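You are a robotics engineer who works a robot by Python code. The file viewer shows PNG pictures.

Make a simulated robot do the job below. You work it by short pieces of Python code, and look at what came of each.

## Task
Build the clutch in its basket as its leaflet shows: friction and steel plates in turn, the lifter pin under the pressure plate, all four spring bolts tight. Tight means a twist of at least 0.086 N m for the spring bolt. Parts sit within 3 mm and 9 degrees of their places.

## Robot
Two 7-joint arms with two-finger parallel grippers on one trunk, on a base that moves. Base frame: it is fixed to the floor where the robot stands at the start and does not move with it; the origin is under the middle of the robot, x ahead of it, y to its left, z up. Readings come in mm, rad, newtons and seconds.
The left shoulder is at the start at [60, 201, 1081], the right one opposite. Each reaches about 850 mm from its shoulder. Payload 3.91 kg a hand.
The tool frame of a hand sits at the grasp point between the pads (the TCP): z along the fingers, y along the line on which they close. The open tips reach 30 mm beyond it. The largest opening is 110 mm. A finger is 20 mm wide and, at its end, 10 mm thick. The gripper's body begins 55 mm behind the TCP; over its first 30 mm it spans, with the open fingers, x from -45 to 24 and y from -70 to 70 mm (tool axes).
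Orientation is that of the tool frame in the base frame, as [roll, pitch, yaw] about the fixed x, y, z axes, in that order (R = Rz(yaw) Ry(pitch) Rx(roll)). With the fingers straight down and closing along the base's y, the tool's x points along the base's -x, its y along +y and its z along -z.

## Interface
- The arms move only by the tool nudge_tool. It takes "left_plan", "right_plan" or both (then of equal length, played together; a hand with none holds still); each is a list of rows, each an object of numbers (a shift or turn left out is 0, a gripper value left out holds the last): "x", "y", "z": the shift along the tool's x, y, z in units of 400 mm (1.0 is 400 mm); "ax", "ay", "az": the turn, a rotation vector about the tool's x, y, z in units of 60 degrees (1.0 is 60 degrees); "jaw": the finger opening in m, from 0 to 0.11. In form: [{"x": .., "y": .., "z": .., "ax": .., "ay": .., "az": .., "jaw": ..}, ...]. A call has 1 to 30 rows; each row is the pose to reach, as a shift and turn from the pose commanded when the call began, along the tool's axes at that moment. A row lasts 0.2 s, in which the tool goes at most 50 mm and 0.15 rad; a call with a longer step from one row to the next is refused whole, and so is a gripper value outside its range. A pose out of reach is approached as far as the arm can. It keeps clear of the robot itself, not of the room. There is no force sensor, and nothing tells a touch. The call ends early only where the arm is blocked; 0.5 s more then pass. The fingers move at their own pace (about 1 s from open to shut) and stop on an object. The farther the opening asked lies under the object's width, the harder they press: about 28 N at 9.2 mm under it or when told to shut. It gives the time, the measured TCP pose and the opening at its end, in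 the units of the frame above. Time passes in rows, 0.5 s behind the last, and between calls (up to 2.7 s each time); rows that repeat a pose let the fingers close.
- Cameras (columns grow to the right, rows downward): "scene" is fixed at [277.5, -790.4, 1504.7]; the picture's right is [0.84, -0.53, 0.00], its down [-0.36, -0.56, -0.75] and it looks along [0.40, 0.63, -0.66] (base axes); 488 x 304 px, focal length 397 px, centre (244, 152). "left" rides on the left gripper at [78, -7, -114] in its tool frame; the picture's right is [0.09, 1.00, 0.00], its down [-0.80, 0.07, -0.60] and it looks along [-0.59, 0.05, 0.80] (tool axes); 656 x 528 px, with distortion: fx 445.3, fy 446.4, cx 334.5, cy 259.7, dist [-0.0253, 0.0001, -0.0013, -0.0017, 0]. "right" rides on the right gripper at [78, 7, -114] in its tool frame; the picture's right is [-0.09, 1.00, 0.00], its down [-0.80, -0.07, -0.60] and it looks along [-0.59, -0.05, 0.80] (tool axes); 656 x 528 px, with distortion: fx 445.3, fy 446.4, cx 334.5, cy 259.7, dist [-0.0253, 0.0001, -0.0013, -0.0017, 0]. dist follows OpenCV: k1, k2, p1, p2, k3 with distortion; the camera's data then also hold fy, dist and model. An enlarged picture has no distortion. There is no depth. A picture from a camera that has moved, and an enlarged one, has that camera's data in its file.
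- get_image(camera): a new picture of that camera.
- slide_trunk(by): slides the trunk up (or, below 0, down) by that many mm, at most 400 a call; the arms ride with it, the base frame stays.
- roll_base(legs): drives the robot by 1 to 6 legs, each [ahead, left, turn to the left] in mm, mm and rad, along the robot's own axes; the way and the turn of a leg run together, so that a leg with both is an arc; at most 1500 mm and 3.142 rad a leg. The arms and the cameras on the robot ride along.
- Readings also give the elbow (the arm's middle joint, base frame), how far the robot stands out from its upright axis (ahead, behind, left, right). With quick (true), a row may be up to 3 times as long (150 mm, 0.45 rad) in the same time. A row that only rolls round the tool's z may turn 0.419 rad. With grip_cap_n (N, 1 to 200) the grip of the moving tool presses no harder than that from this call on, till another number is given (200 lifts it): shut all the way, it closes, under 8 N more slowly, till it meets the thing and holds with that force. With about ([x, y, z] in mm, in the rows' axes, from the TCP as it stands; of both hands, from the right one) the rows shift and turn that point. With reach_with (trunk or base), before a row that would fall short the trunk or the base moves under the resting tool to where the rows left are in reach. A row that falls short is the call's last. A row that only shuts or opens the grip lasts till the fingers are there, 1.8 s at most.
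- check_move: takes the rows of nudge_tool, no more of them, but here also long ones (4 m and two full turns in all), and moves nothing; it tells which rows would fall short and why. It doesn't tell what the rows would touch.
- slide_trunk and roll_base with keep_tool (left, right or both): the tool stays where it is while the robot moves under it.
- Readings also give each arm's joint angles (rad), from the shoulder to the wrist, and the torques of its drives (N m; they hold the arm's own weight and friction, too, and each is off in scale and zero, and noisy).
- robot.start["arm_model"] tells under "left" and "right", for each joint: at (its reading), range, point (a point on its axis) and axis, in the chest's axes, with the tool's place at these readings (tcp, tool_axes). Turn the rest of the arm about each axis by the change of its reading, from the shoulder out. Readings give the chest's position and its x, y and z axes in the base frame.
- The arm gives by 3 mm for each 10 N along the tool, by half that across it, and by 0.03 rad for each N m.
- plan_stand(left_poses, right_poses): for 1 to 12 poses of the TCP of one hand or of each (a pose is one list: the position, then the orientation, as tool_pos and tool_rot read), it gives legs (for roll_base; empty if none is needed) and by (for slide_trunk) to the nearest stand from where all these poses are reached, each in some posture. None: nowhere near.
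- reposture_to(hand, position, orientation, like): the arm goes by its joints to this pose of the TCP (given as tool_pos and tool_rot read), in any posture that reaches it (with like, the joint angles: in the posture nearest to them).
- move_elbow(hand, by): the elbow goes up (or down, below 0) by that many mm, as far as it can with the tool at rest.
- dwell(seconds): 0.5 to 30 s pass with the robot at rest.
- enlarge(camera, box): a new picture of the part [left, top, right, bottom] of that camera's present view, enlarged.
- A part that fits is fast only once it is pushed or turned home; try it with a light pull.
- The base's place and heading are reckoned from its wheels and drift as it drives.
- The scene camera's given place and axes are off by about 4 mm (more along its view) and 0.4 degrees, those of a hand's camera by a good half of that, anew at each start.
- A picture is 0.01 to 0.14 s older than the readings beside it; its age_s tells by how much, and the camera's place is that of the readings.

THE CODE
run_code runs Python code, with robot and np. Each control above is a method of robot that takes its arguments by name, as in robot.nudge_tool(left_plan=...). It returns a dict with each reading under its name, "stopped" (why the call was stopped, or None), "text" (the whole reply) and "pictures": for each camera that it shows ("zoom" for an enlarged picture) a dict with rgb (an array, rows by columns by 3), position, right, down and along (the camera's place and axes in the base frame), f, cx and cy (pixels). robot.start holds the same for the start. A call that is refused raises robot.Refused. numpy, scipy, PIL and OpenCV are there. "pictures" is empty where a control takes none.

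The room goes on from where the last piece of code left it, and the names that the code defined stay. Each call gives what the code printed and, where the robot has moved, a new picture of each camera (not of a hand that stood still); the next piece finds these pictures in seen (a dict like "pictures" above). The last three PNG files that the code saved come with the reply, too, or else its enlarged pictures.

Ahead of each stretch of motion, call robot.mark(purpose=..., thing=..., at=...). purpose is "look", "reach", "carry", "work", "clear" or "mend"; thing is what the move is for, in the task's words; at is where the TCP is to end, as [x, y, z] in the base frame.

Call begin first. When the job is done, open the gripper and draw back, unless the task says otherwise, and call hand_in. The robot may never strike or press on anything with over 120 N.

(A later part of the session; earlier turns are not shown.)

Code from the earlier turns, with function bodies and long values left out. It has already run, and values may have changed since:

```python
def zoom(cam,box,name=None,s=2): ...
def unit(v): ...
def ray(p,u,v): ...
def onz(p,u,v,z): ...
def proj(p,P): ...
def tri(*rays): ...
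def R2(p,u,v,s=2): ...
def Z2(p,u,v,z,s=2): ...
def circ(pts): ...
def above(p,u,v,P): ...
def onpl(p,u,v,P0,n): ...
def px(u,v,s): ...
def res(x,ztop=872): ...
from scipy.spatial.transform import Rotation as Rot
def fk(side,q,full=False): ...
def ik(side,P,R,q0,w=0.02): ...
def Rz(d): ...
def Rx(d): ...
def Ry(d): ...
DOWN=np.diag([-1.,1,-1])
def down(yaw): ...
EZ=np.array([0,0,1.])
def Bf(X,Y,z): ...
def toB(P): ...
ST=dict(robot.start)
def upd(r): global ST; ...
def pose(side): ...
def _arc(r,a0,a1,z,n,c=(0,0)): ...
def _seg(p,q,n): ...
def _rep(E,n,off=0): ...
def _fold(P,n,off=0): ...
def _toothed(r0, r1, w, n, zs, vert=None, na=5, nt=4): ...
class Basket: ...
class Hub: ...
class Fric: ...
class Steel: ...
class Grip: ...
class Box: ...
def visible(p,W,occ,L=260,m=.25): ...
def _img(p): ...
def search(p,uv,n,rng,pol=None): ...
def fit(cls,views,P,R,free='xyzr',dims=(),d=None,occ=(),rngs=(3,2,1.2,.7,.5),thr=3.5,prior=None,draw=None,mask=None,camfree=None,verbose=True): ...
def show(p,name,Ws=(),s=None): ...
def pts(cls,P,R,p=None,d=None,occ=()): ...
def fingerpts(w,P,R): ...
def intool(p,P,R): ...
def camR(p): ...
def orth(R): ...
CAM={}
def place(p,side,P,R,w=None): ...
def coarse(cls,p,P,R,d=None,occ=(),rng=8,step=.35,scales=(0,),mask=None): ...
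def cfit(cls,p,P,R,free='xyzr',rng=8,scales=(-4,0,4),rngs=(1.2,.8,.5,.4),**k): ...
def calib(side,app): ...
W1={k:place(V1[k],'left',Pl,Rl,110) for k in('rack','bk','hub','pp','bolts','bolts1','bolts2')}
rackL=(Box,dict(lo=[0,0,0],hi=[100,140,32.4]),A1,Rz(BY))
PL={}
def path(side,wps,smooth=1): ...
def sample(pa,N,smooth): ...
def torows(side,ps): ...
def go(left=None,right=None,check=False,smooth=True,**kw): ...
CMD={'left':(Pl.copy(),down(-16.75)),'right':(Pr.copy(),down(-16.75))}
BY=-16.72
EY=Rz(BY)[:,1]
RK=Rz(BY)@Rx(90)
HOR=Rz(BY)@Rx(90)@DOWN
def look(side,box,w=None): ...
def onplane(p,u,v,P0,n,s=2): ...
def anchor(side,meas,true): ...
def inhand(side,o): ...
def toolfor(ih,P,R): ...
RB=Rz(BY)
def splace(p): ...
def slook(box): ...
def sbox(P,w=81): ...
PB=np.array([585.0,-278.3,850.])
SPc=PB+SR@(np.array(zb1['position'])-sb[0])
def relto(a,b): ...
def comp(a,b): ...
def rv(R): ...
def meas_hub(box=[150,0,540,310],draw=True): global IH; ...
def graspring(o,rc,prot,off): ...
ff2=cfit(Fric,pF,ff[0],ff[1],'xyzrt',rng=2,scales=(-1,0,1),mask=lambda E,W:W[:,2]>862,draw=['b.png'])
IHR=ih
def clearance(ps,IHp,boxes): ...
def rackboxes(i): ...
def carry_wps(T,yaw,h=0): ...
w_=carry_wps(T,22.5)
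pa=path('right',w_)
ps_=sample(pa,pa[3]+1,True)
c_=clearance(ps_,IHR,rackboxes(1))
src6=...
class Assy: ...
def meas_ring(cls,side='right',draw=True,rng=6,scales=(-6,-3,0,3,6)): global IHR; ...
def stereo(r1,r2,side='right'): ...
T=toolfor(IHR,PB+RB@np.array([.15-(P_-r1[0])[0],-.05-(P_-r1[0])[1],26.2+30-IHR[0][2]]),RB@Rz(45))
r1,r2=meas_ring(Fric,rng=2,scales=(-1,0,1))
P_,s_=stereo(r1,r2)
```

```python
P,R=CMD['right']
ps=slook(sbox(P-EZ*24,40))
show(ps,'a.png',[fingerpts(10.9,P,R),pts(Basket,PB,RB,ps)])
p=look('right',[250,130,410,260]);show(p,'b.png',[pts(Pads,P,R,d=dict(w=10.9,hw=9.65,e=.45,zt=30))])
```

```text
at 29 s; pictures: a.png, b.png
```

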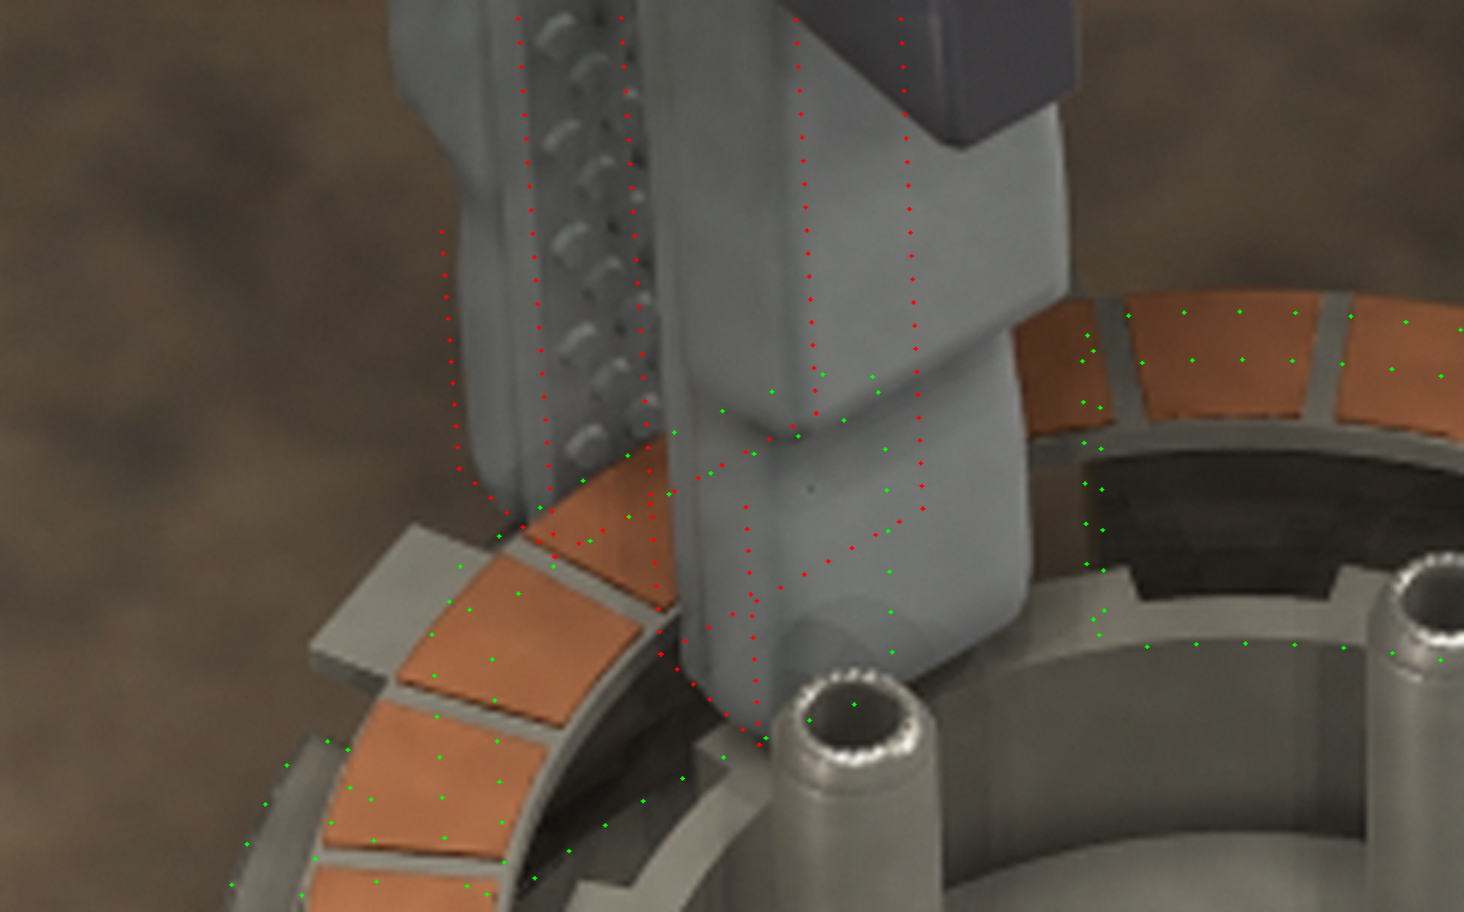

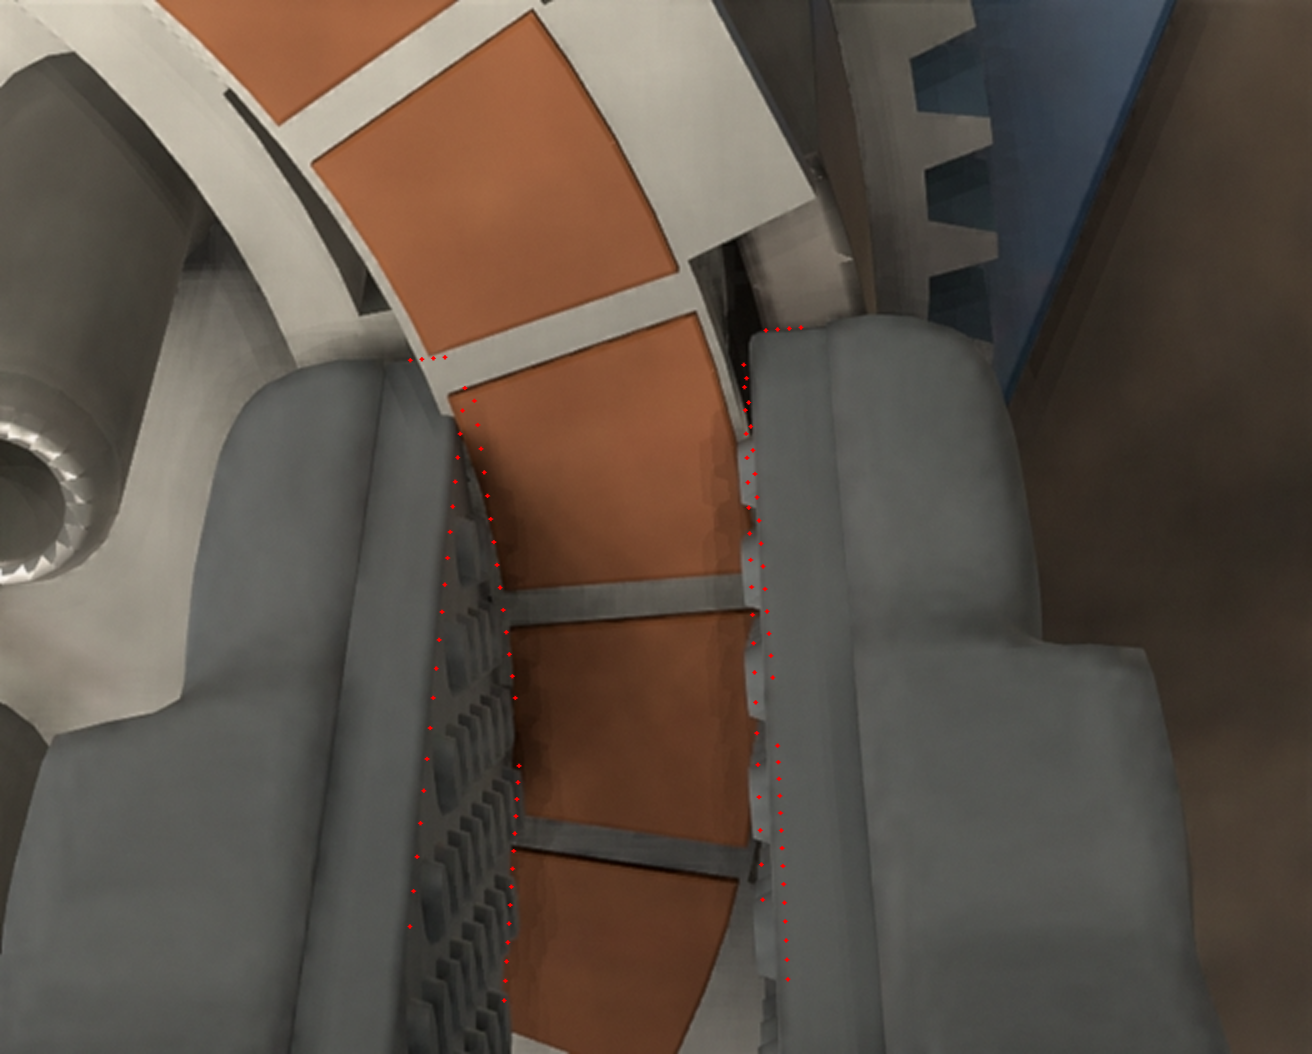

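```python
def trim(r1,r2,P_,yaw,dz,cx=.15,cy=-.05,gain=1.,tilt=False):
    o=comp(CMD['right'],IHR);ya=(Rot.from_matrix(r1[1]).as_euler('zxy',degrees=True)[0]+Rot.from_matrix(r2[1]).as_euler('zxy',degrees=True)[0])/2
    d=RB@np.array([cx-P_[0],cy-P_[1],0])*gain+EZ*dz
    return toolfor(IHR,o[0]+d,Rz((yaw-ya)*gain)@o[1])
T=trim(r1,r2,P_,45,1.6,gain=.7)
robot.mark(purpose='carry',thing='first friction plate',at=T[0].tolist())
r=go(right=[dict(P=T[0],R=T[1],n=1)])
r1,r2=meas_ring(Fric,rng=2,scales=(-1,0,1),draw=False);P_,s_=stereo(r1,r2)
```

```text
right rows 2 t 30.2 cmd [ 579.906 -229.542  908.774] read-cmd [-1.906  1.142  3.326] [-0.134 -0.015 -0.345] grip 10.9 q [-0.867, 0.986, -0.419, 1.581, 0.066, 0.81, 0.148] tq [-4.4, -15.27, -0.09, -4.87, 0.05, -0.01, 0.06]
Assy P [ 584.108 -279.16   851.532] rpy [  0.045  -0.098 -16.551] n [460] med 0.08 in 0.88 sd [0.036 0.039 0.066 0.059 0.051 0.023] {}
anchor right [ 1.145  0.887 -1.537] [-0.015  0.106 -0.169]
Fric P [ 584.673 -280.081  882.321] rpy [-0.148  0.02  28.29 ] n [439] med 0.09 in 0.84 sd [0.194 0.313 0.376 0.051 0.052 0.035] {}
IH [  0.266 -48.816  28.045] [ 0.134  0.438 22.398]
hand  [ 0.618  1.15  29.45 ] [-0.192  0.015 44.94 ]
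scene [ 0.2   -1.8   32.321] [-0.119 -0.09  45.01 ] at hand z [ 0.909  0.908 29.45 ]
tips z [27.384 27.214 27.262 27.091]
stereo [ 0.907  1.115 29.149] [0.07 0.07] scale 1.0024
at 30 s; pictures: scene, 108_zoom.png, 109_zoom.png
```

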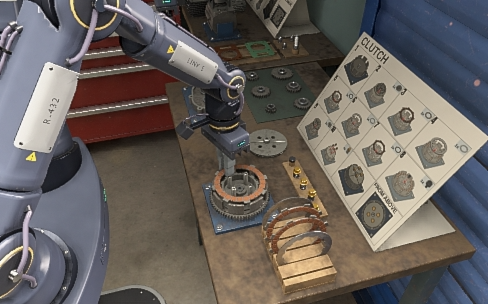

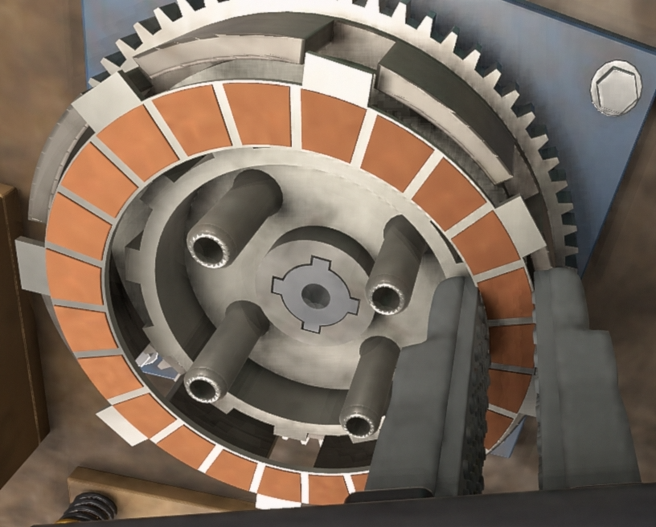

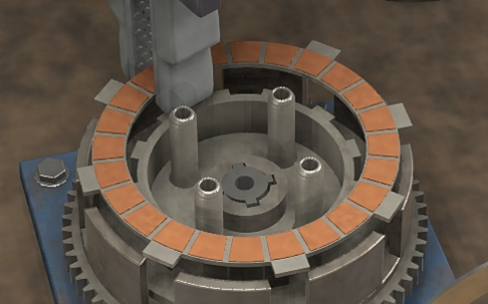

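```python
T=trim(r1,r2,P_,45,.4,gain=1)
robot.mark(purpose='carry',thing='first friction plate',at=T[0].tolist())
r=go(right=[dict(P=T[0],R=T[1],n=1)])
r1,r2=meas_ring(Fric,rng=2,scales=(-1,0,1),draw=False);P_,s_=stereo(r1,r2)
```

```text
right rows 2 t 30.8 cmd [ 579.969 -229.555  907.637] read-cmd [-2.969 -0.945  4.063] [-0.119 -0.121 -0.201] grip 10.9 q [-0.867, 0.983, -0.419, 1.592, 0.065, 0.805, 0.148] tq [-4.71, -15.93, -0.33, -4.73, 0.01, -0.03, 0.03]
Assy P [ 585.858 -278.022  850.34 ] rpy [ -0.035   0.093 -16.683] n [448] med 0.07 in 0.91 sd [0.041 0.041 0.072 0.058 0.055 0.023] {}
anchor right [-0.926 -0.281 -0.344] [ 0.007 -0.099 -0.037]
Fric P [ 582.895 -281.038  882.279] rpy [-0.111  0.004 28.26 ] n [444] med 0.09 in 0.84 sd [0.187 0.302 0.364 0.053 0.051 0.036] {}
IH [  0.262 -48.816  28.052] [ 0.136  0.425 22.405]
hand  [-0.924 -0.543 29.502] [-0.149 -0.088 44.935]
scene [-1.229 -3.228 32.279] [-0.082 -0.075 44.98 ] at hand z [-0.559 -0.611 29.502]
tips z [27.458 27.286 27.301 27.129]
stereo [-0.632 -0.547 29.298] [0.13 0.13] scale 1.0019
at 31 s; pictures: scene, 112_zoom.png, 113_zoom.png
```

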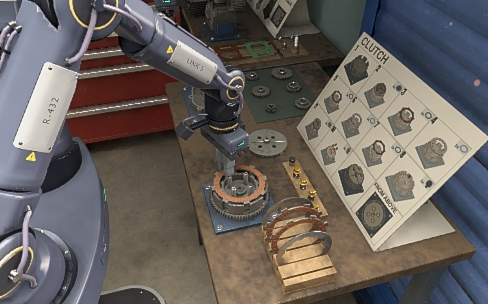

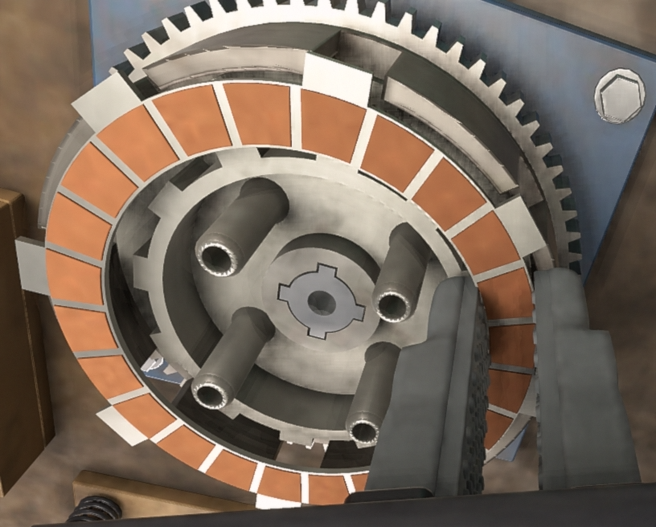

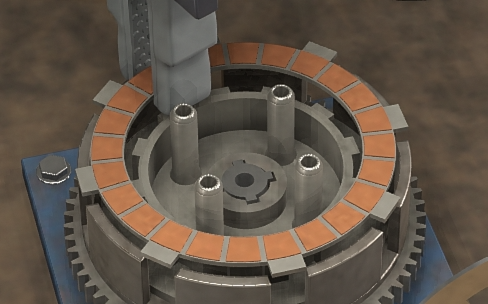

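```python
T=trim(r1,r2,P_,45,.2,gain=.5)
r=go(right=[dict(P=T[0],R=T[1],n=1)])
r1,r2=meas_ring(Fric,rng=2,scales=(-1,0,1),draw=False);P_,s_=stereo(r1,r2)
```

```text
right rows 2 t 31.3 cmd [ 579.471 -229.712  907.492] read-cmd [-2.271 -0.788  4.308] [-0.114 -0.136 -0.186] grip 10.9 q [-0.867, 0.983, -0.419, 1.592, 0.065, 0.805, 0.148] tq [-4.49, -15.44, -0.18, -5.03, 0.03, 0.02, 0.04]
Assy P [ 585.289 -278.234  850.056] rpy [ -0.012  -0.006 -16.695] n [448] med 0.08 in 0.93 sd [0.043 0.042 0.073 0.057 0.056 0.024] {}
anchor right [-0.266 -0.077 -0.045] [ 0.013  0.003 -0.025]
Fric P [ 582.903 -281.105  882.402] rpy [-0.103 -0.025 28.276] n [443] med 0.09 in 0.85 sd [0.192 0.311 0.375 0.053 0.051 0.036] {}
IH [  0.261 -48.817  28.053] [ 0.138  0.426 22.405]
hand  [-0.787 -0.447 29.644] [-0.136 -0.08  44.931]
scene [-1.201 -3.289 32.402] [-0.055 -0.091 44.996] at hand z [-0.533 -0.69  29.644]
tips z [27.609 27.444 27.452 27.288]
stereo [-0.518 -0.484 29.35 ] [0.06 0.06] scale 1.0023
at 31 s; pictures: scene, 116_zoom.png, 117_zoom.png
```

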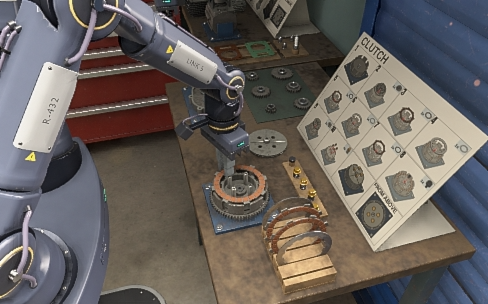

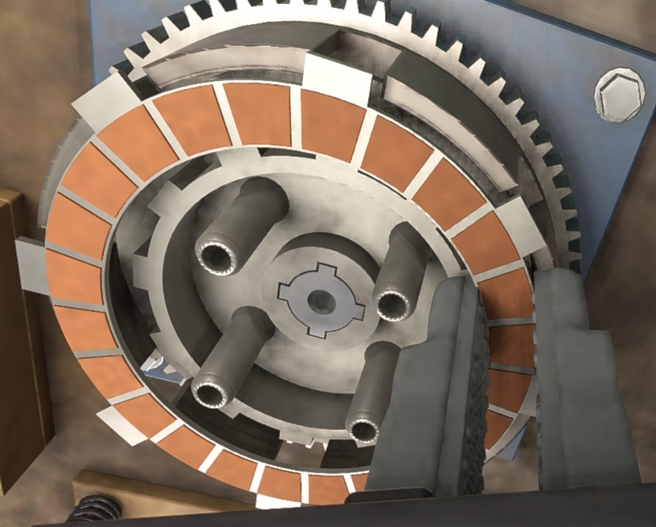

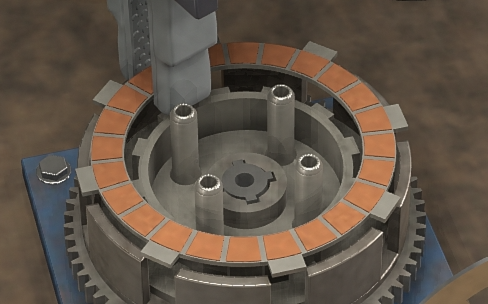

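```python
T=trim(r1,r2,P_,44.96,0,gain=.6)
r=go(right=[dict(P=T[0],R=T[1],n=1)])
r1,r2=meas_ring(Fric,rng=2,scales=(-1,0,1),draw=False);P_,s_=stereo(r1,r2)
```

```text
right rows 2 t 31.9 cmd [ 579.667 -229.654  907.447] read-cmd [-0.867 -1.246  4.553] [-0.127 -0.138 -0.159] grip 10.9 q [-0.867, 0.983, -0.419, 1.588, 0.065, 0.806, 0.148] tq [-4.17, -15.03, -0.14, -5.17, 0.01, 0.11, -0.01]
Assy P [ 584.788 -278.085  849.665] rpy [ -0.027   0.015 -16.719] n [446] med 0.07 in 0.91 sd [0.038 0.038 0.067 0.056 0.054 0.023] {}
anchor right [ 0.19  -0.237  0.351] [ 0.021 -0.022 -0.001]
Fric P [ 583.254 -281.475  883.111] rpy [-0.148 -0.008 28.287] n [435] med 0.08 in 0.83 sd [0.183 0.299 0.357 0.051 0.05  0.034] {}
IH [  0.265 -48.818  28.047] [ 0.149  0.428 22.409]
hand  [-0.132 -0.348 29.985] [-0.1   -0.09  44.932]
scene [-0.759 -3.543 33.111] [-0.099 -0.111 45.007] at hand z [ 0.001 -0.615 29.985]
tips z [27.959 27.805 27.794 27.64 ]
stereo [ 0.053 -0.39  29.73 ] [0.01 0.01] scale 1.0019
at 32 s; pictures: scene, 120_zoom.png, 121_zoom.png
```

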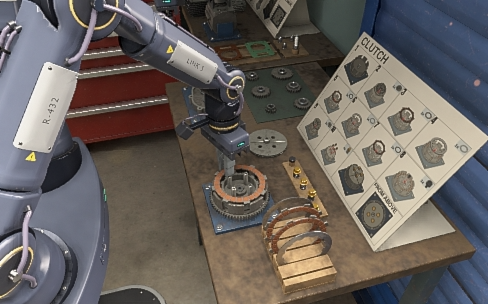

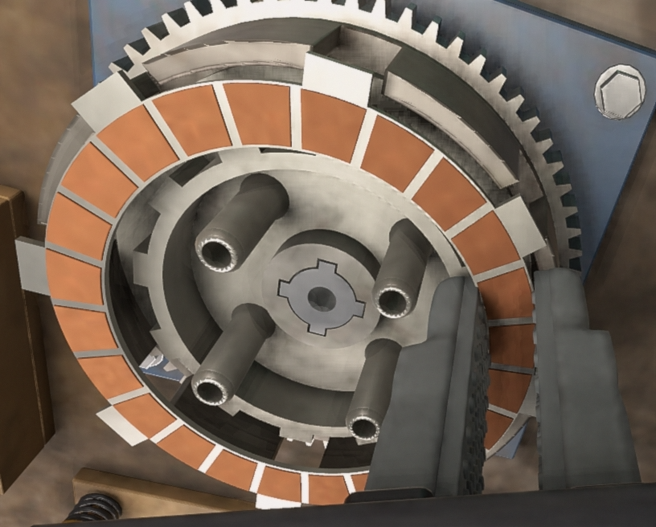

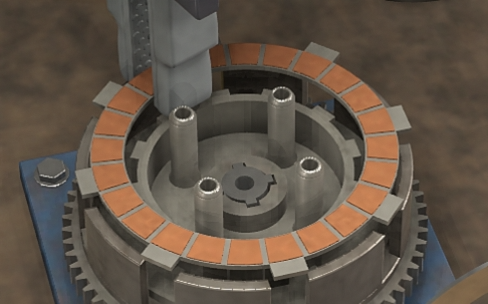

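```python
robot.mark(purpose='clear',thing='first friction plate',at=CMD['right'][0].tolist())
r=go(right=[dict(jaw=17,n=2)],smooth=False)
p=look('right',[0,0,420,335]);show(p,'a.png')
ps=slook(sbox(PB+[0,0,15]));show(ps,'b.png')
```

```text
right rows 2 t 32.7 cmd [ 579.857 -229.891  907.798] read-cmd [-1.257 -0.709  4.502] [-0.16  -0.002 -0.158] grip 16.8 q [-0.867, 0.983, -0.419, 1.587, 0.065, 0.808, 0.148] tq [-4.52, -15.29, -0.24, -4.86, 0.04, 0.03, 0.03]
at 33 s; pictures: scene, right, a.png, b.png
```

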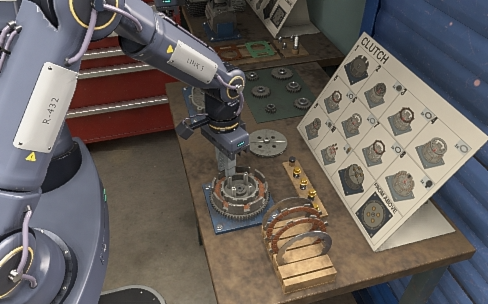

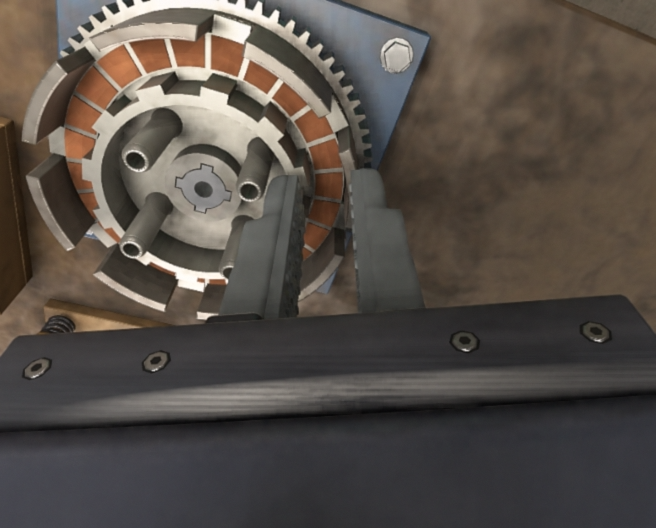

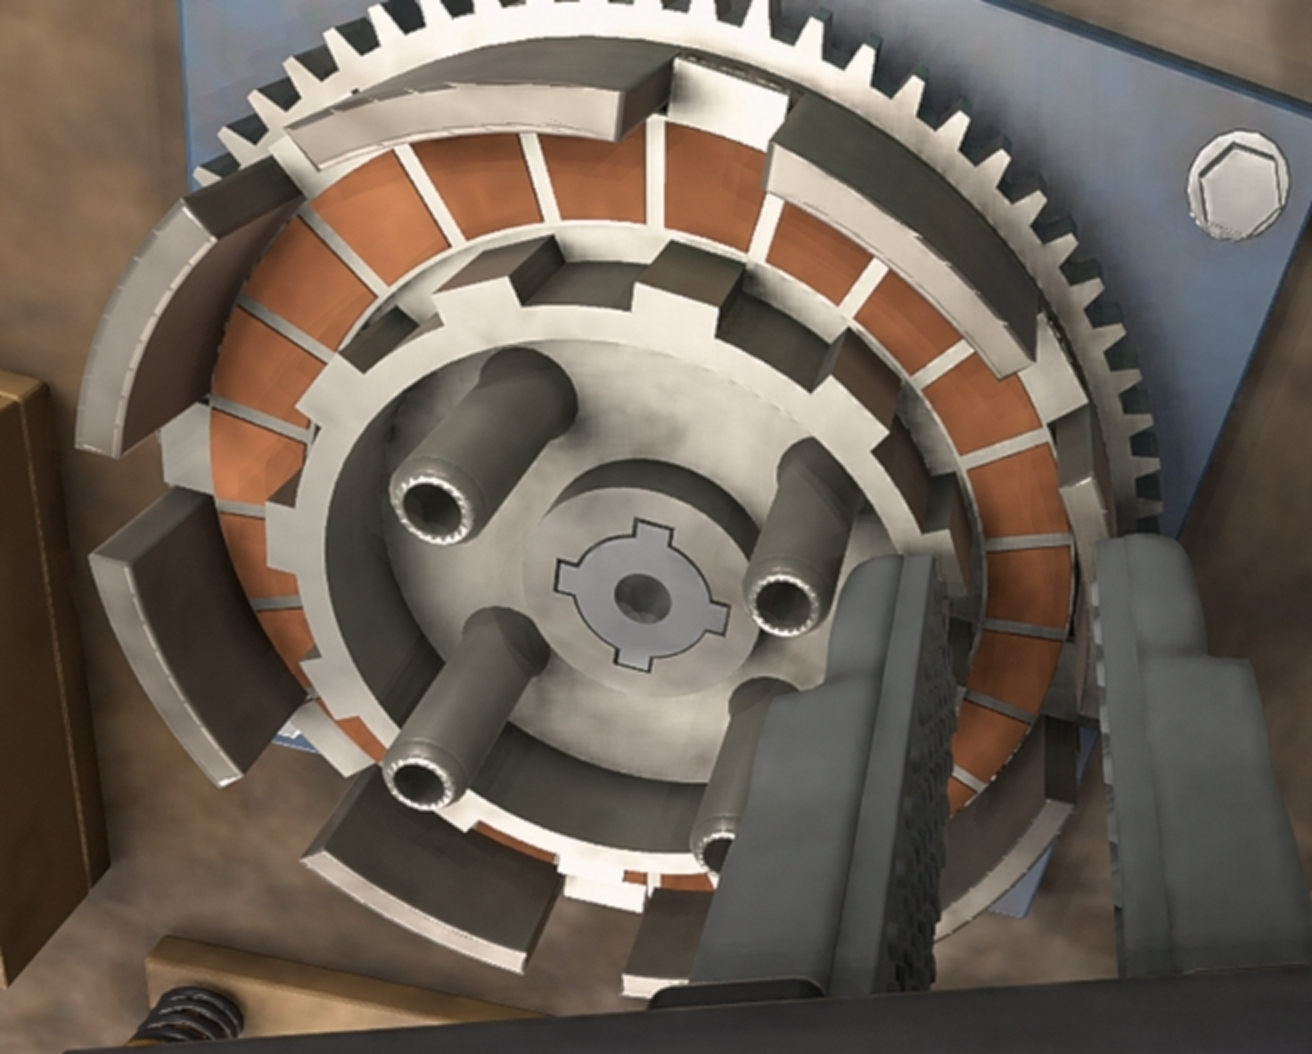

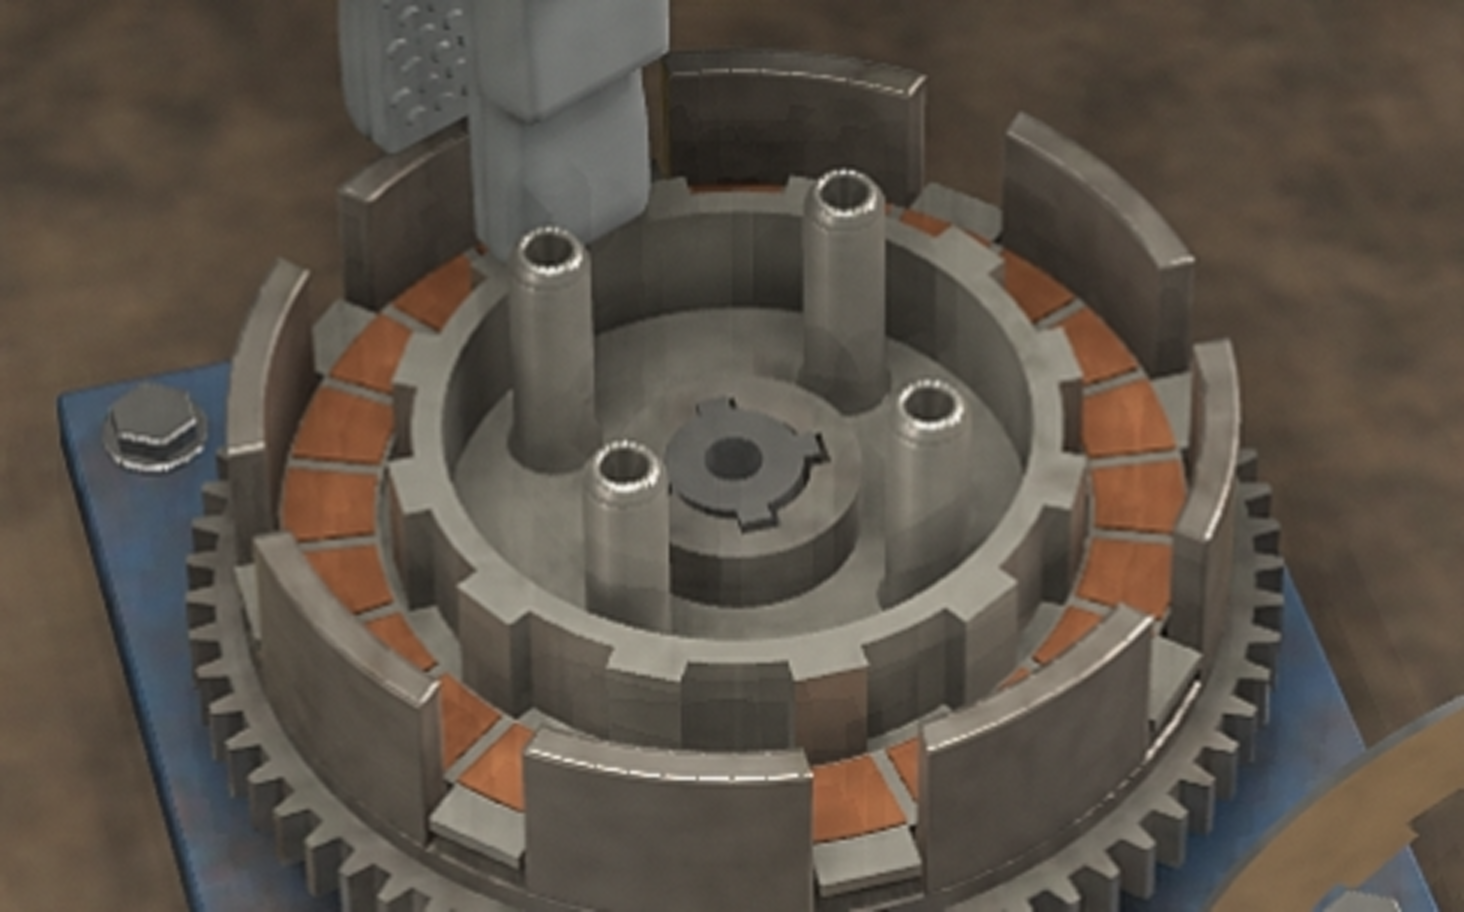

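```python
def seated(cls,z,yaw,draw=None,side='right'):
    oc=[(Assy,Assy.d,PB,RB)]
    p=look(side,[0,0,420,335]);ps=slook(sbox(PB+[0,0,15]));ps['occ']=[(Grip,dict(w=ST[side+'_grip_width']),*CMD[side])]
    b=fit(Assy,[p],PB,RB,'xyzrt',d=dict(Assy.d,stack=z+cls.d['t']),rngs=(1,.7,.5,.4),verbose=False);anchor(side,b,(PB,RB));p=place(p,side,*CMD[side],ST[side+'_grip_width'])
    o=fit(cls,[p,ps],PB+[0,0,z],RB@Rz(yaw),'xyzrt',occ=oc,rngs=(1.2,.8,.5,.4),draw=draw);r_=relto((PB,RB),o);print('seated',r_[0],rv(r_[1]));return r_
s1=seated(Fric,4.4,0)
Rm=lambda a,y:Rz(BY+y)@Rx(90-a)@DOWN
F1w=ff2[0]+[0.7,2.8,-4.3]
def ringpos(i,cls): return F1w+EY*(28.2*i-(0.5 if cls is Steel else 0))+EZ*(0 if cls is Fric else -2.2)
def back_wps(pre,yaw):
    P,R=CMD['right'];b=toB(P);tb=toB(pre)
    return [dict(P=P+EZ*16,v=12),dict(P=P+EZ*55-EY*10,v=40,jaw=27),dict(P=Bf(b[0]+35,b[1]-120,1018),R=Rm(68,yaw*.5)),dict(P=Bf(tb[0]-8,tb[1]-28,990),R=Rm(28,0)),dict(P=pre-EY*28+EZ*4,R=HOR),dict(P=pre,v=20)]
pre=ringpos(1,Steel)+EZ*46.2-EY*(29+13)
w_=back_wps(pre,22.5);pa=path('right',w_);ps_=sample(pa,pa[3]+1,True);print(clearance(ps_,None,rackboxes(1)),pre)
```

```text
anchor right [-0.168  0.197  0.292] [0.015 0.058 0.029]
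Fric P [ 584.651 -278.33   854.361] rpy [  0.05   -0.284 -16.708] n [266, 238] med 0.11 in 0.81 sd [0.022 0.023 0.036 0.047 0.037 0.026] {}
seated [-0.326 -0.129  4.361] [ 0.05  -0.284  0.012]
[ 7.917 26.205 57.634 74.017 60.444 44.275 34.104 28.531 23.635 19.849 37.288 45.392 40.819 37.102 32.169 15.51   5.617] [ 585.099 -524.195  924.649]
at 33 s; pictures: 127_zoom.png, 128_zoom.png
```

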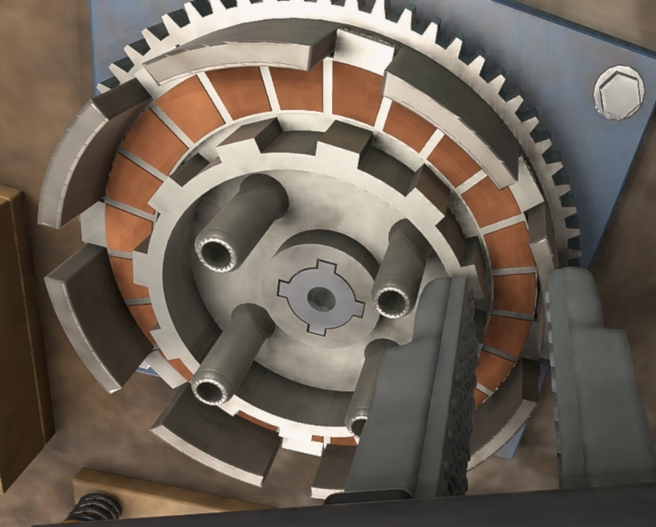

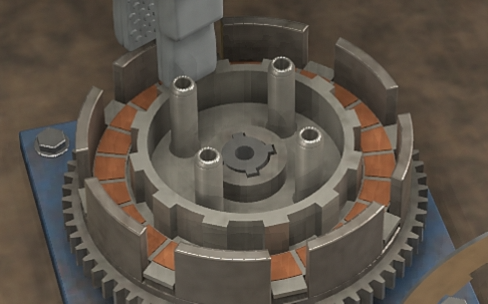

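```python
robot.mark(purpose='reach',thing='first steel plate',at=pre.tolist())
r=go(right=w_)
pF=look('right',[50,10,410,300])
top=lambda E,W:W[:,2]>860
ss=cfit(Steel,pF,ringpos(1,Steel),RK,'xyzrt',rng=6,scales=(-4,-2,0,2,4),mask=top,draw=['b.png'])
ih=inhand('right',ss);print(ih[0],rv(DOWN.T@ih[1]))
```

```text
right rows 17 t 37.3 cmd [ 585.099 -524.195  924.649] read-cmd [-3.999 -0.405  2.551] [-0.011  0.003  0.013] grip 26.8 q [0.497, 1.14, -0.051, 1.15, 0.998, 1.723, -0.869] tq [-5.99, -19.5, 2.72, -3.19, 0.85, 0.79, 0.05]
Steel P [ 596.062 -484.863  879.621] rpy [ 89.821   0.098 -16.742] n [174] med 0.06 in 0.96 sd [0.087 0.137 0.036 0.184 0.132 0.067] {}
[  0.817 -45.028  40.823] [-0.179 -0.022 -0.098]
at 37 s; pictures: scene, right, b.png
```

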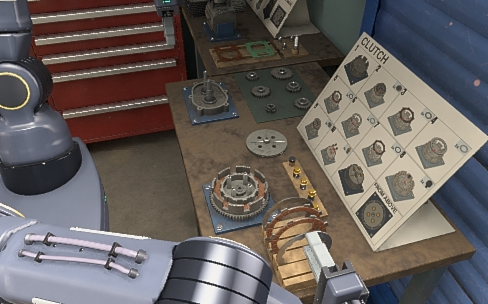

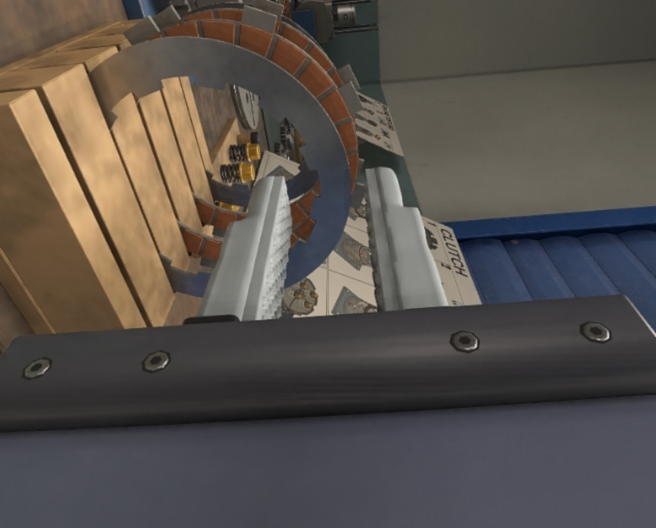

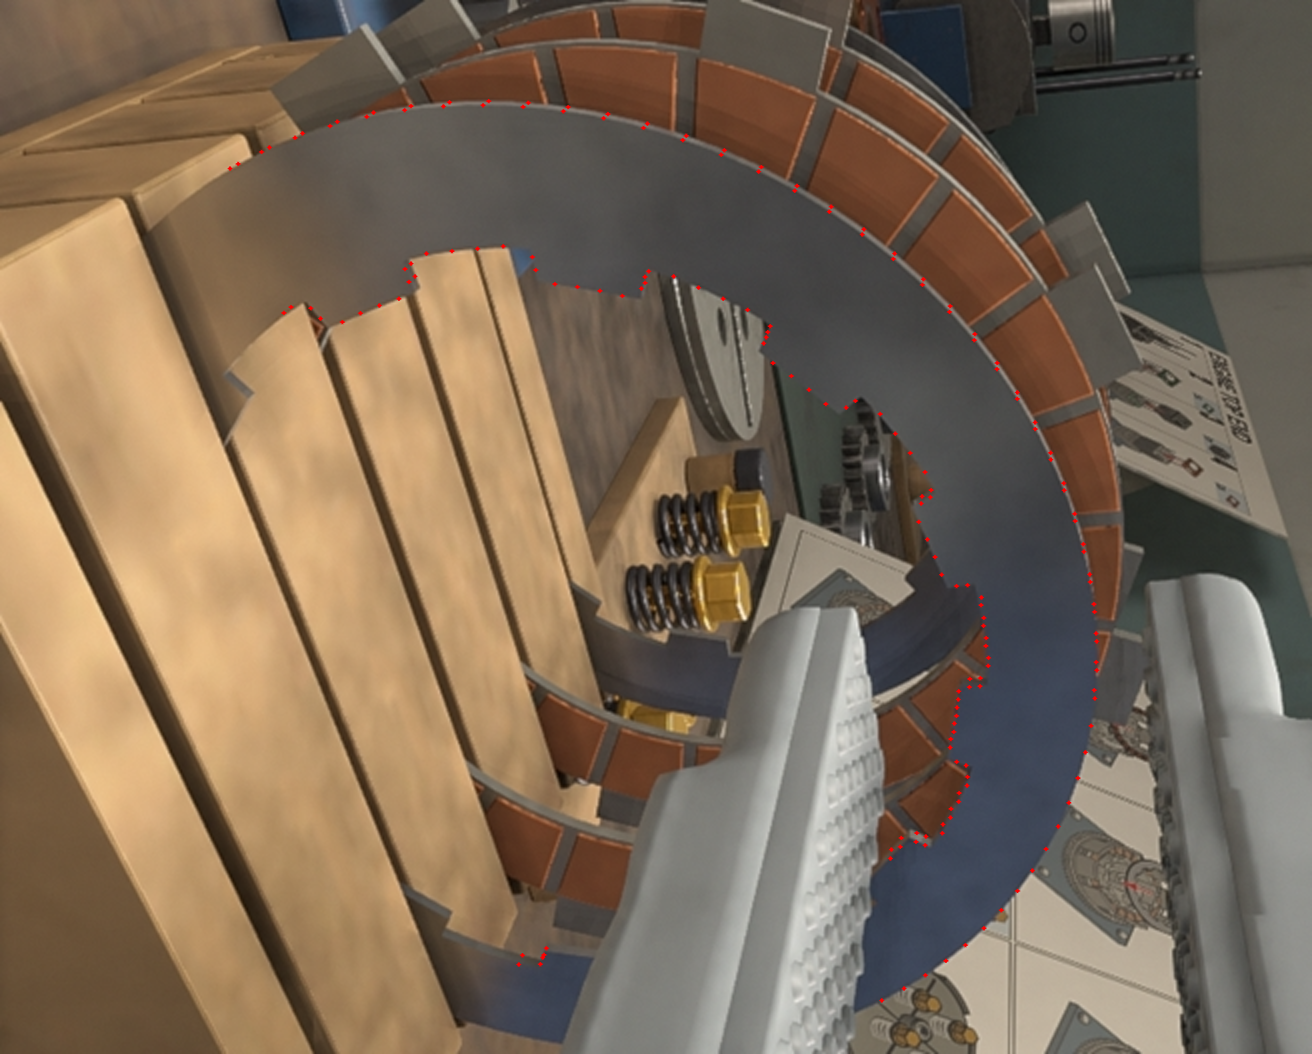

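```python
f3=cfit(Fric,pF,ss[0]+EY*28.7+EZ*2.2,RK@Rz(22.5),'xyzr',rng=2,scales=(-2,0,2),mask=top,occ=[(Steel,Steel.d,ss[0],ss[1])])
print(toB(f3[0]-ss[0]))
fit(Steel,[pF],ss[0],ss[1],'xzr',dims=['ro','ri','rn','nw'],mask=top,rngs=(.5,.3))
for i in(0,1,3,4):
    cls=[Fric,Steel,Fric,Fric,Steel][i]
    o=fit(cls,[W1['rack']],W1['rack']['position']+(PL[i][0]-W1['rack']['position'])*.987,PL[i][1],'xyzrt',occ=[rackL],rngs=(.8,.5),verbose=False);print(i,toB(o[0]))
```

```text
Fric P [ 605.126 -456.556  883.061] rpy [ 90.    -22.526 -16.72 ] n [143] med 0.11 in 0.86 sd [0.096 0.172 0.052 0.05 ] {}
[ 0.537 29.718  3.44 ]
Steel P [ 596.039 -484.863  879.649] rpy [ 89.821   0.08  -16.742] n [175] med 0.05 in 0.96 sd [0.039 0.041 0.052] {'ro': np.float64(54.08), 'ri': np.float64(39.41), 'rn': np.float64(42.3), 'nw': np.float64(11.63)}
0 [ 708.632 -321.701  882.388]
1 [ 707.976 -293.865  879.779]
3 [ 708.708 -237.845  882.044]
4 [ 707.799 -210.001  880.31 ]
at 37 s; pictures: none, as the robot has not moved
```

```python
Steel.d={k:(v*1.005 if k!='t' else v) for k,v in Steel.d.items()};Steel.d['nw']=11.7;Steel.d['rn']=42.55
ss=fit(Steel,[pF],ss[0]+EY*.7,ss[1],'xyzrt',mask=top,rngs=(.8,.5,.4))
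G=graspring(ss,46.6,1.0,0);print(toB(G[0]-CMD['right'][0]))
G=(G[0],CMD['right'][1])
robot.mark(purpose='reach',thing='first steel plate',at=G[0].tolist())
r=go(right=[dict(P=G[0],v=6)])
pF=look('right',[30,10,410,320]);s2_=cfit(Steel,pF,ss[0],ss[1],'xyzrt',rng=2,scales=(-1,0,1),mask=top);ih=inhand('right',s2_);print(ih[0],rv(DOWN.T@ih[1]))
assert 28<ih[0][2]<29.8 and abs(ih[0][1]+46.6)<2
P,R=CMD['right']
robot.mark(purpose='carry',thing='first steel plate',at=(P+EZ*40).tolist())
r=go(right=[dict(jaw=9,n=4),dict(P=P+EZ*8,v=6),dict(P=P+EZ*40,v=14)])
pF=look('right',[10,10,410,330])
s3_=cfit(Steel,pF,*comp(CMD['right'],(np.array([ih[0][0],-46.4,ih[0][2]]),ih[1])),'xyzrt',rng=2,scales=(-1,0,1),draw=['b.png'])
IHR=inhand('right',s3_);print(IHR[0],rv(DOWN.T@IHR[1]))
```

```text
Steel P [ 596.661 -484.23   879.348] rpy [ 89.761   0.083 -16.812] n [175] med 0.05 in 0.96 sd [0.085 0.133 0.035 0.176 0.127 0.059] {}
[-0.403 12.795  1.42 ]
right rows 4 t 38.3 cmd [ 588.394 -511.824  926.068] read-cmd [-3.394 -0.176  3.032] [-0.011  0.003  0.013] grip 26.8 q [0.48, 1.131, -0.044, 1.183, 1.005, 1.691, -0.878] tq [-5.99, -19.49, 2.83, -3.14, 0.87, 0.77, 0.03]
Steel P [ 595.975 -484.504  879.387] rpy [ 89.827   0.035 -16.873] n [170] med 0.05 in 0.96 sd [0.074 0.115 0.032 0.151 0.12  0.06 ] {}
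[  0.599 -46.681  28.346] [-0.173 -0.153 -0.035]
right rows 9 t 41.1 cmd [ 588.394 -511.824  966.068] read-cmd [-2.094 -0.876  1.132] [ 0.236 -0.37  -0.043] grip 15.1 q [0.468, 1.044, -0.026, 1.229, 1.014, 1.696, -0.836] tq [-5.67, -18.56, 3.03, -3.83, 0.91, 0.91, 0.02]
Steel P [ 597.029 -484.641  919.799] rpy [ 90.324  -1.286 -16.817] n [264] med 0.05 in 0.95 sd [0.046 0.063 0.038 0.064 0.069 0.045] {}
[ -0.449 -46.269  28.518] [ 0.323 -0.093  1.287]
at 41 s; pictures: scene, right, b.png
```

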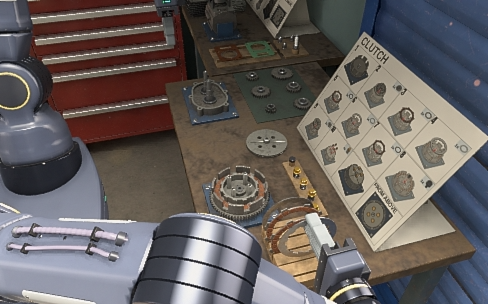

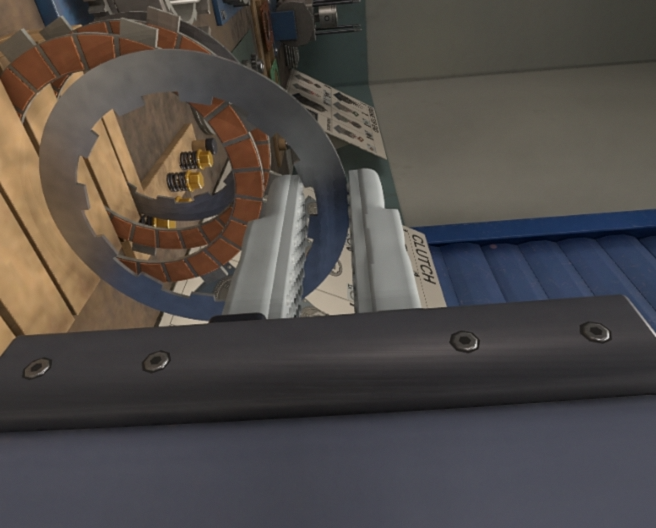

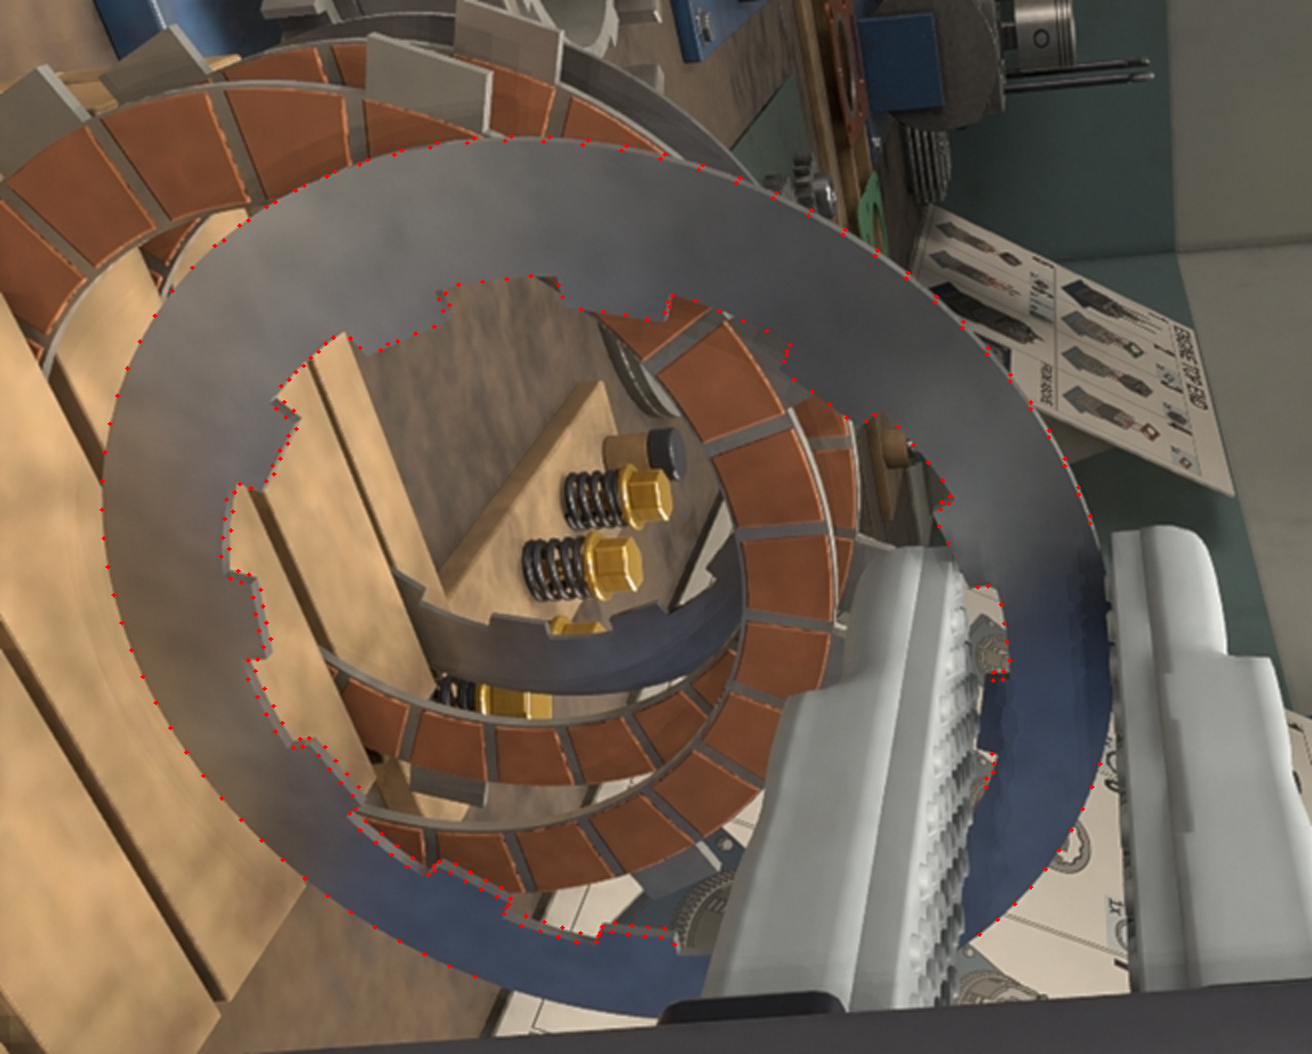

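```python
T=toolfor(IHR,PB+RB@np.array([.3,-.1,40]),RB@Rz(-.1))
w_=carry_wps(T,0);pa=path('right',w_);ps_=sample(pa,pa[3]+1,True);c_=clearance(ps_,IHR,rackboxes(2));print(c_)
assert c_.min()>10
robot.mark(purpose='carry',thing='first steel plate',at=T[0].tolist())
r=go(right=w_)
Assy.d['stack']=7.4
r1,r2=meas_ring(Steel);P_,s_=stereo(r1,r2)
```

```text
[14.409 26.514 32.814 36.639 39.696 45.442 53.865 50.747 35.966 30.032 34.662 27.19  23.979 40.957 21.02  12.117]
right rows 16 t 45.4 cmd [ 599.304 -234.226  918.256] read-cmd [ 0.196 -0.674  1.944] [ 0.049 -0.231 -0.147] grip 15.1 q [-0.846, 1.005, -0.436, 1.496, 0.086, 0.883, 0.529] tq [-4.6, -16.52, -0.33, -5.08, 0.04, 0.02, 0.02]
Assy P [ 583.161 -278.816  852.015] rpy [ -0.256   0.107 -16.209] n [352] med 0.10 in 0.79 sd [0.044 0.054 0.085 0.077 0.083 0.042] {}
anchor right [ 2.032  0.122 -1.799] [ 0.215 -0.176 -0.512]
Steel P [ 585.09  -280.223  890.383] rpy [  0.126  -0.113 -16.614] n [280] med 0.06 in 0.91 sd [0.203 0.33  0.39  0.062 0.059 0.06 ] {}
IH [ -0.367 -46.241  28.464] [ 0.389 -0.008  1.418]
hand  [ 1.769  0.767 38.046] [ 0.324 -0.028 -0.48 ]
scene [ 0.639 -1.816 40.383] [ 0.126 -0.112  0.106] at hand z [ 1.224  0.404 38.046]
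tips z [36.477 36.441 36.474 36.438]
stereo [ 1.534  0.701 37.901] [0.28 0.28] scale 1.0002
at 45 s; pictures: scene, right, a.png, b.png
```

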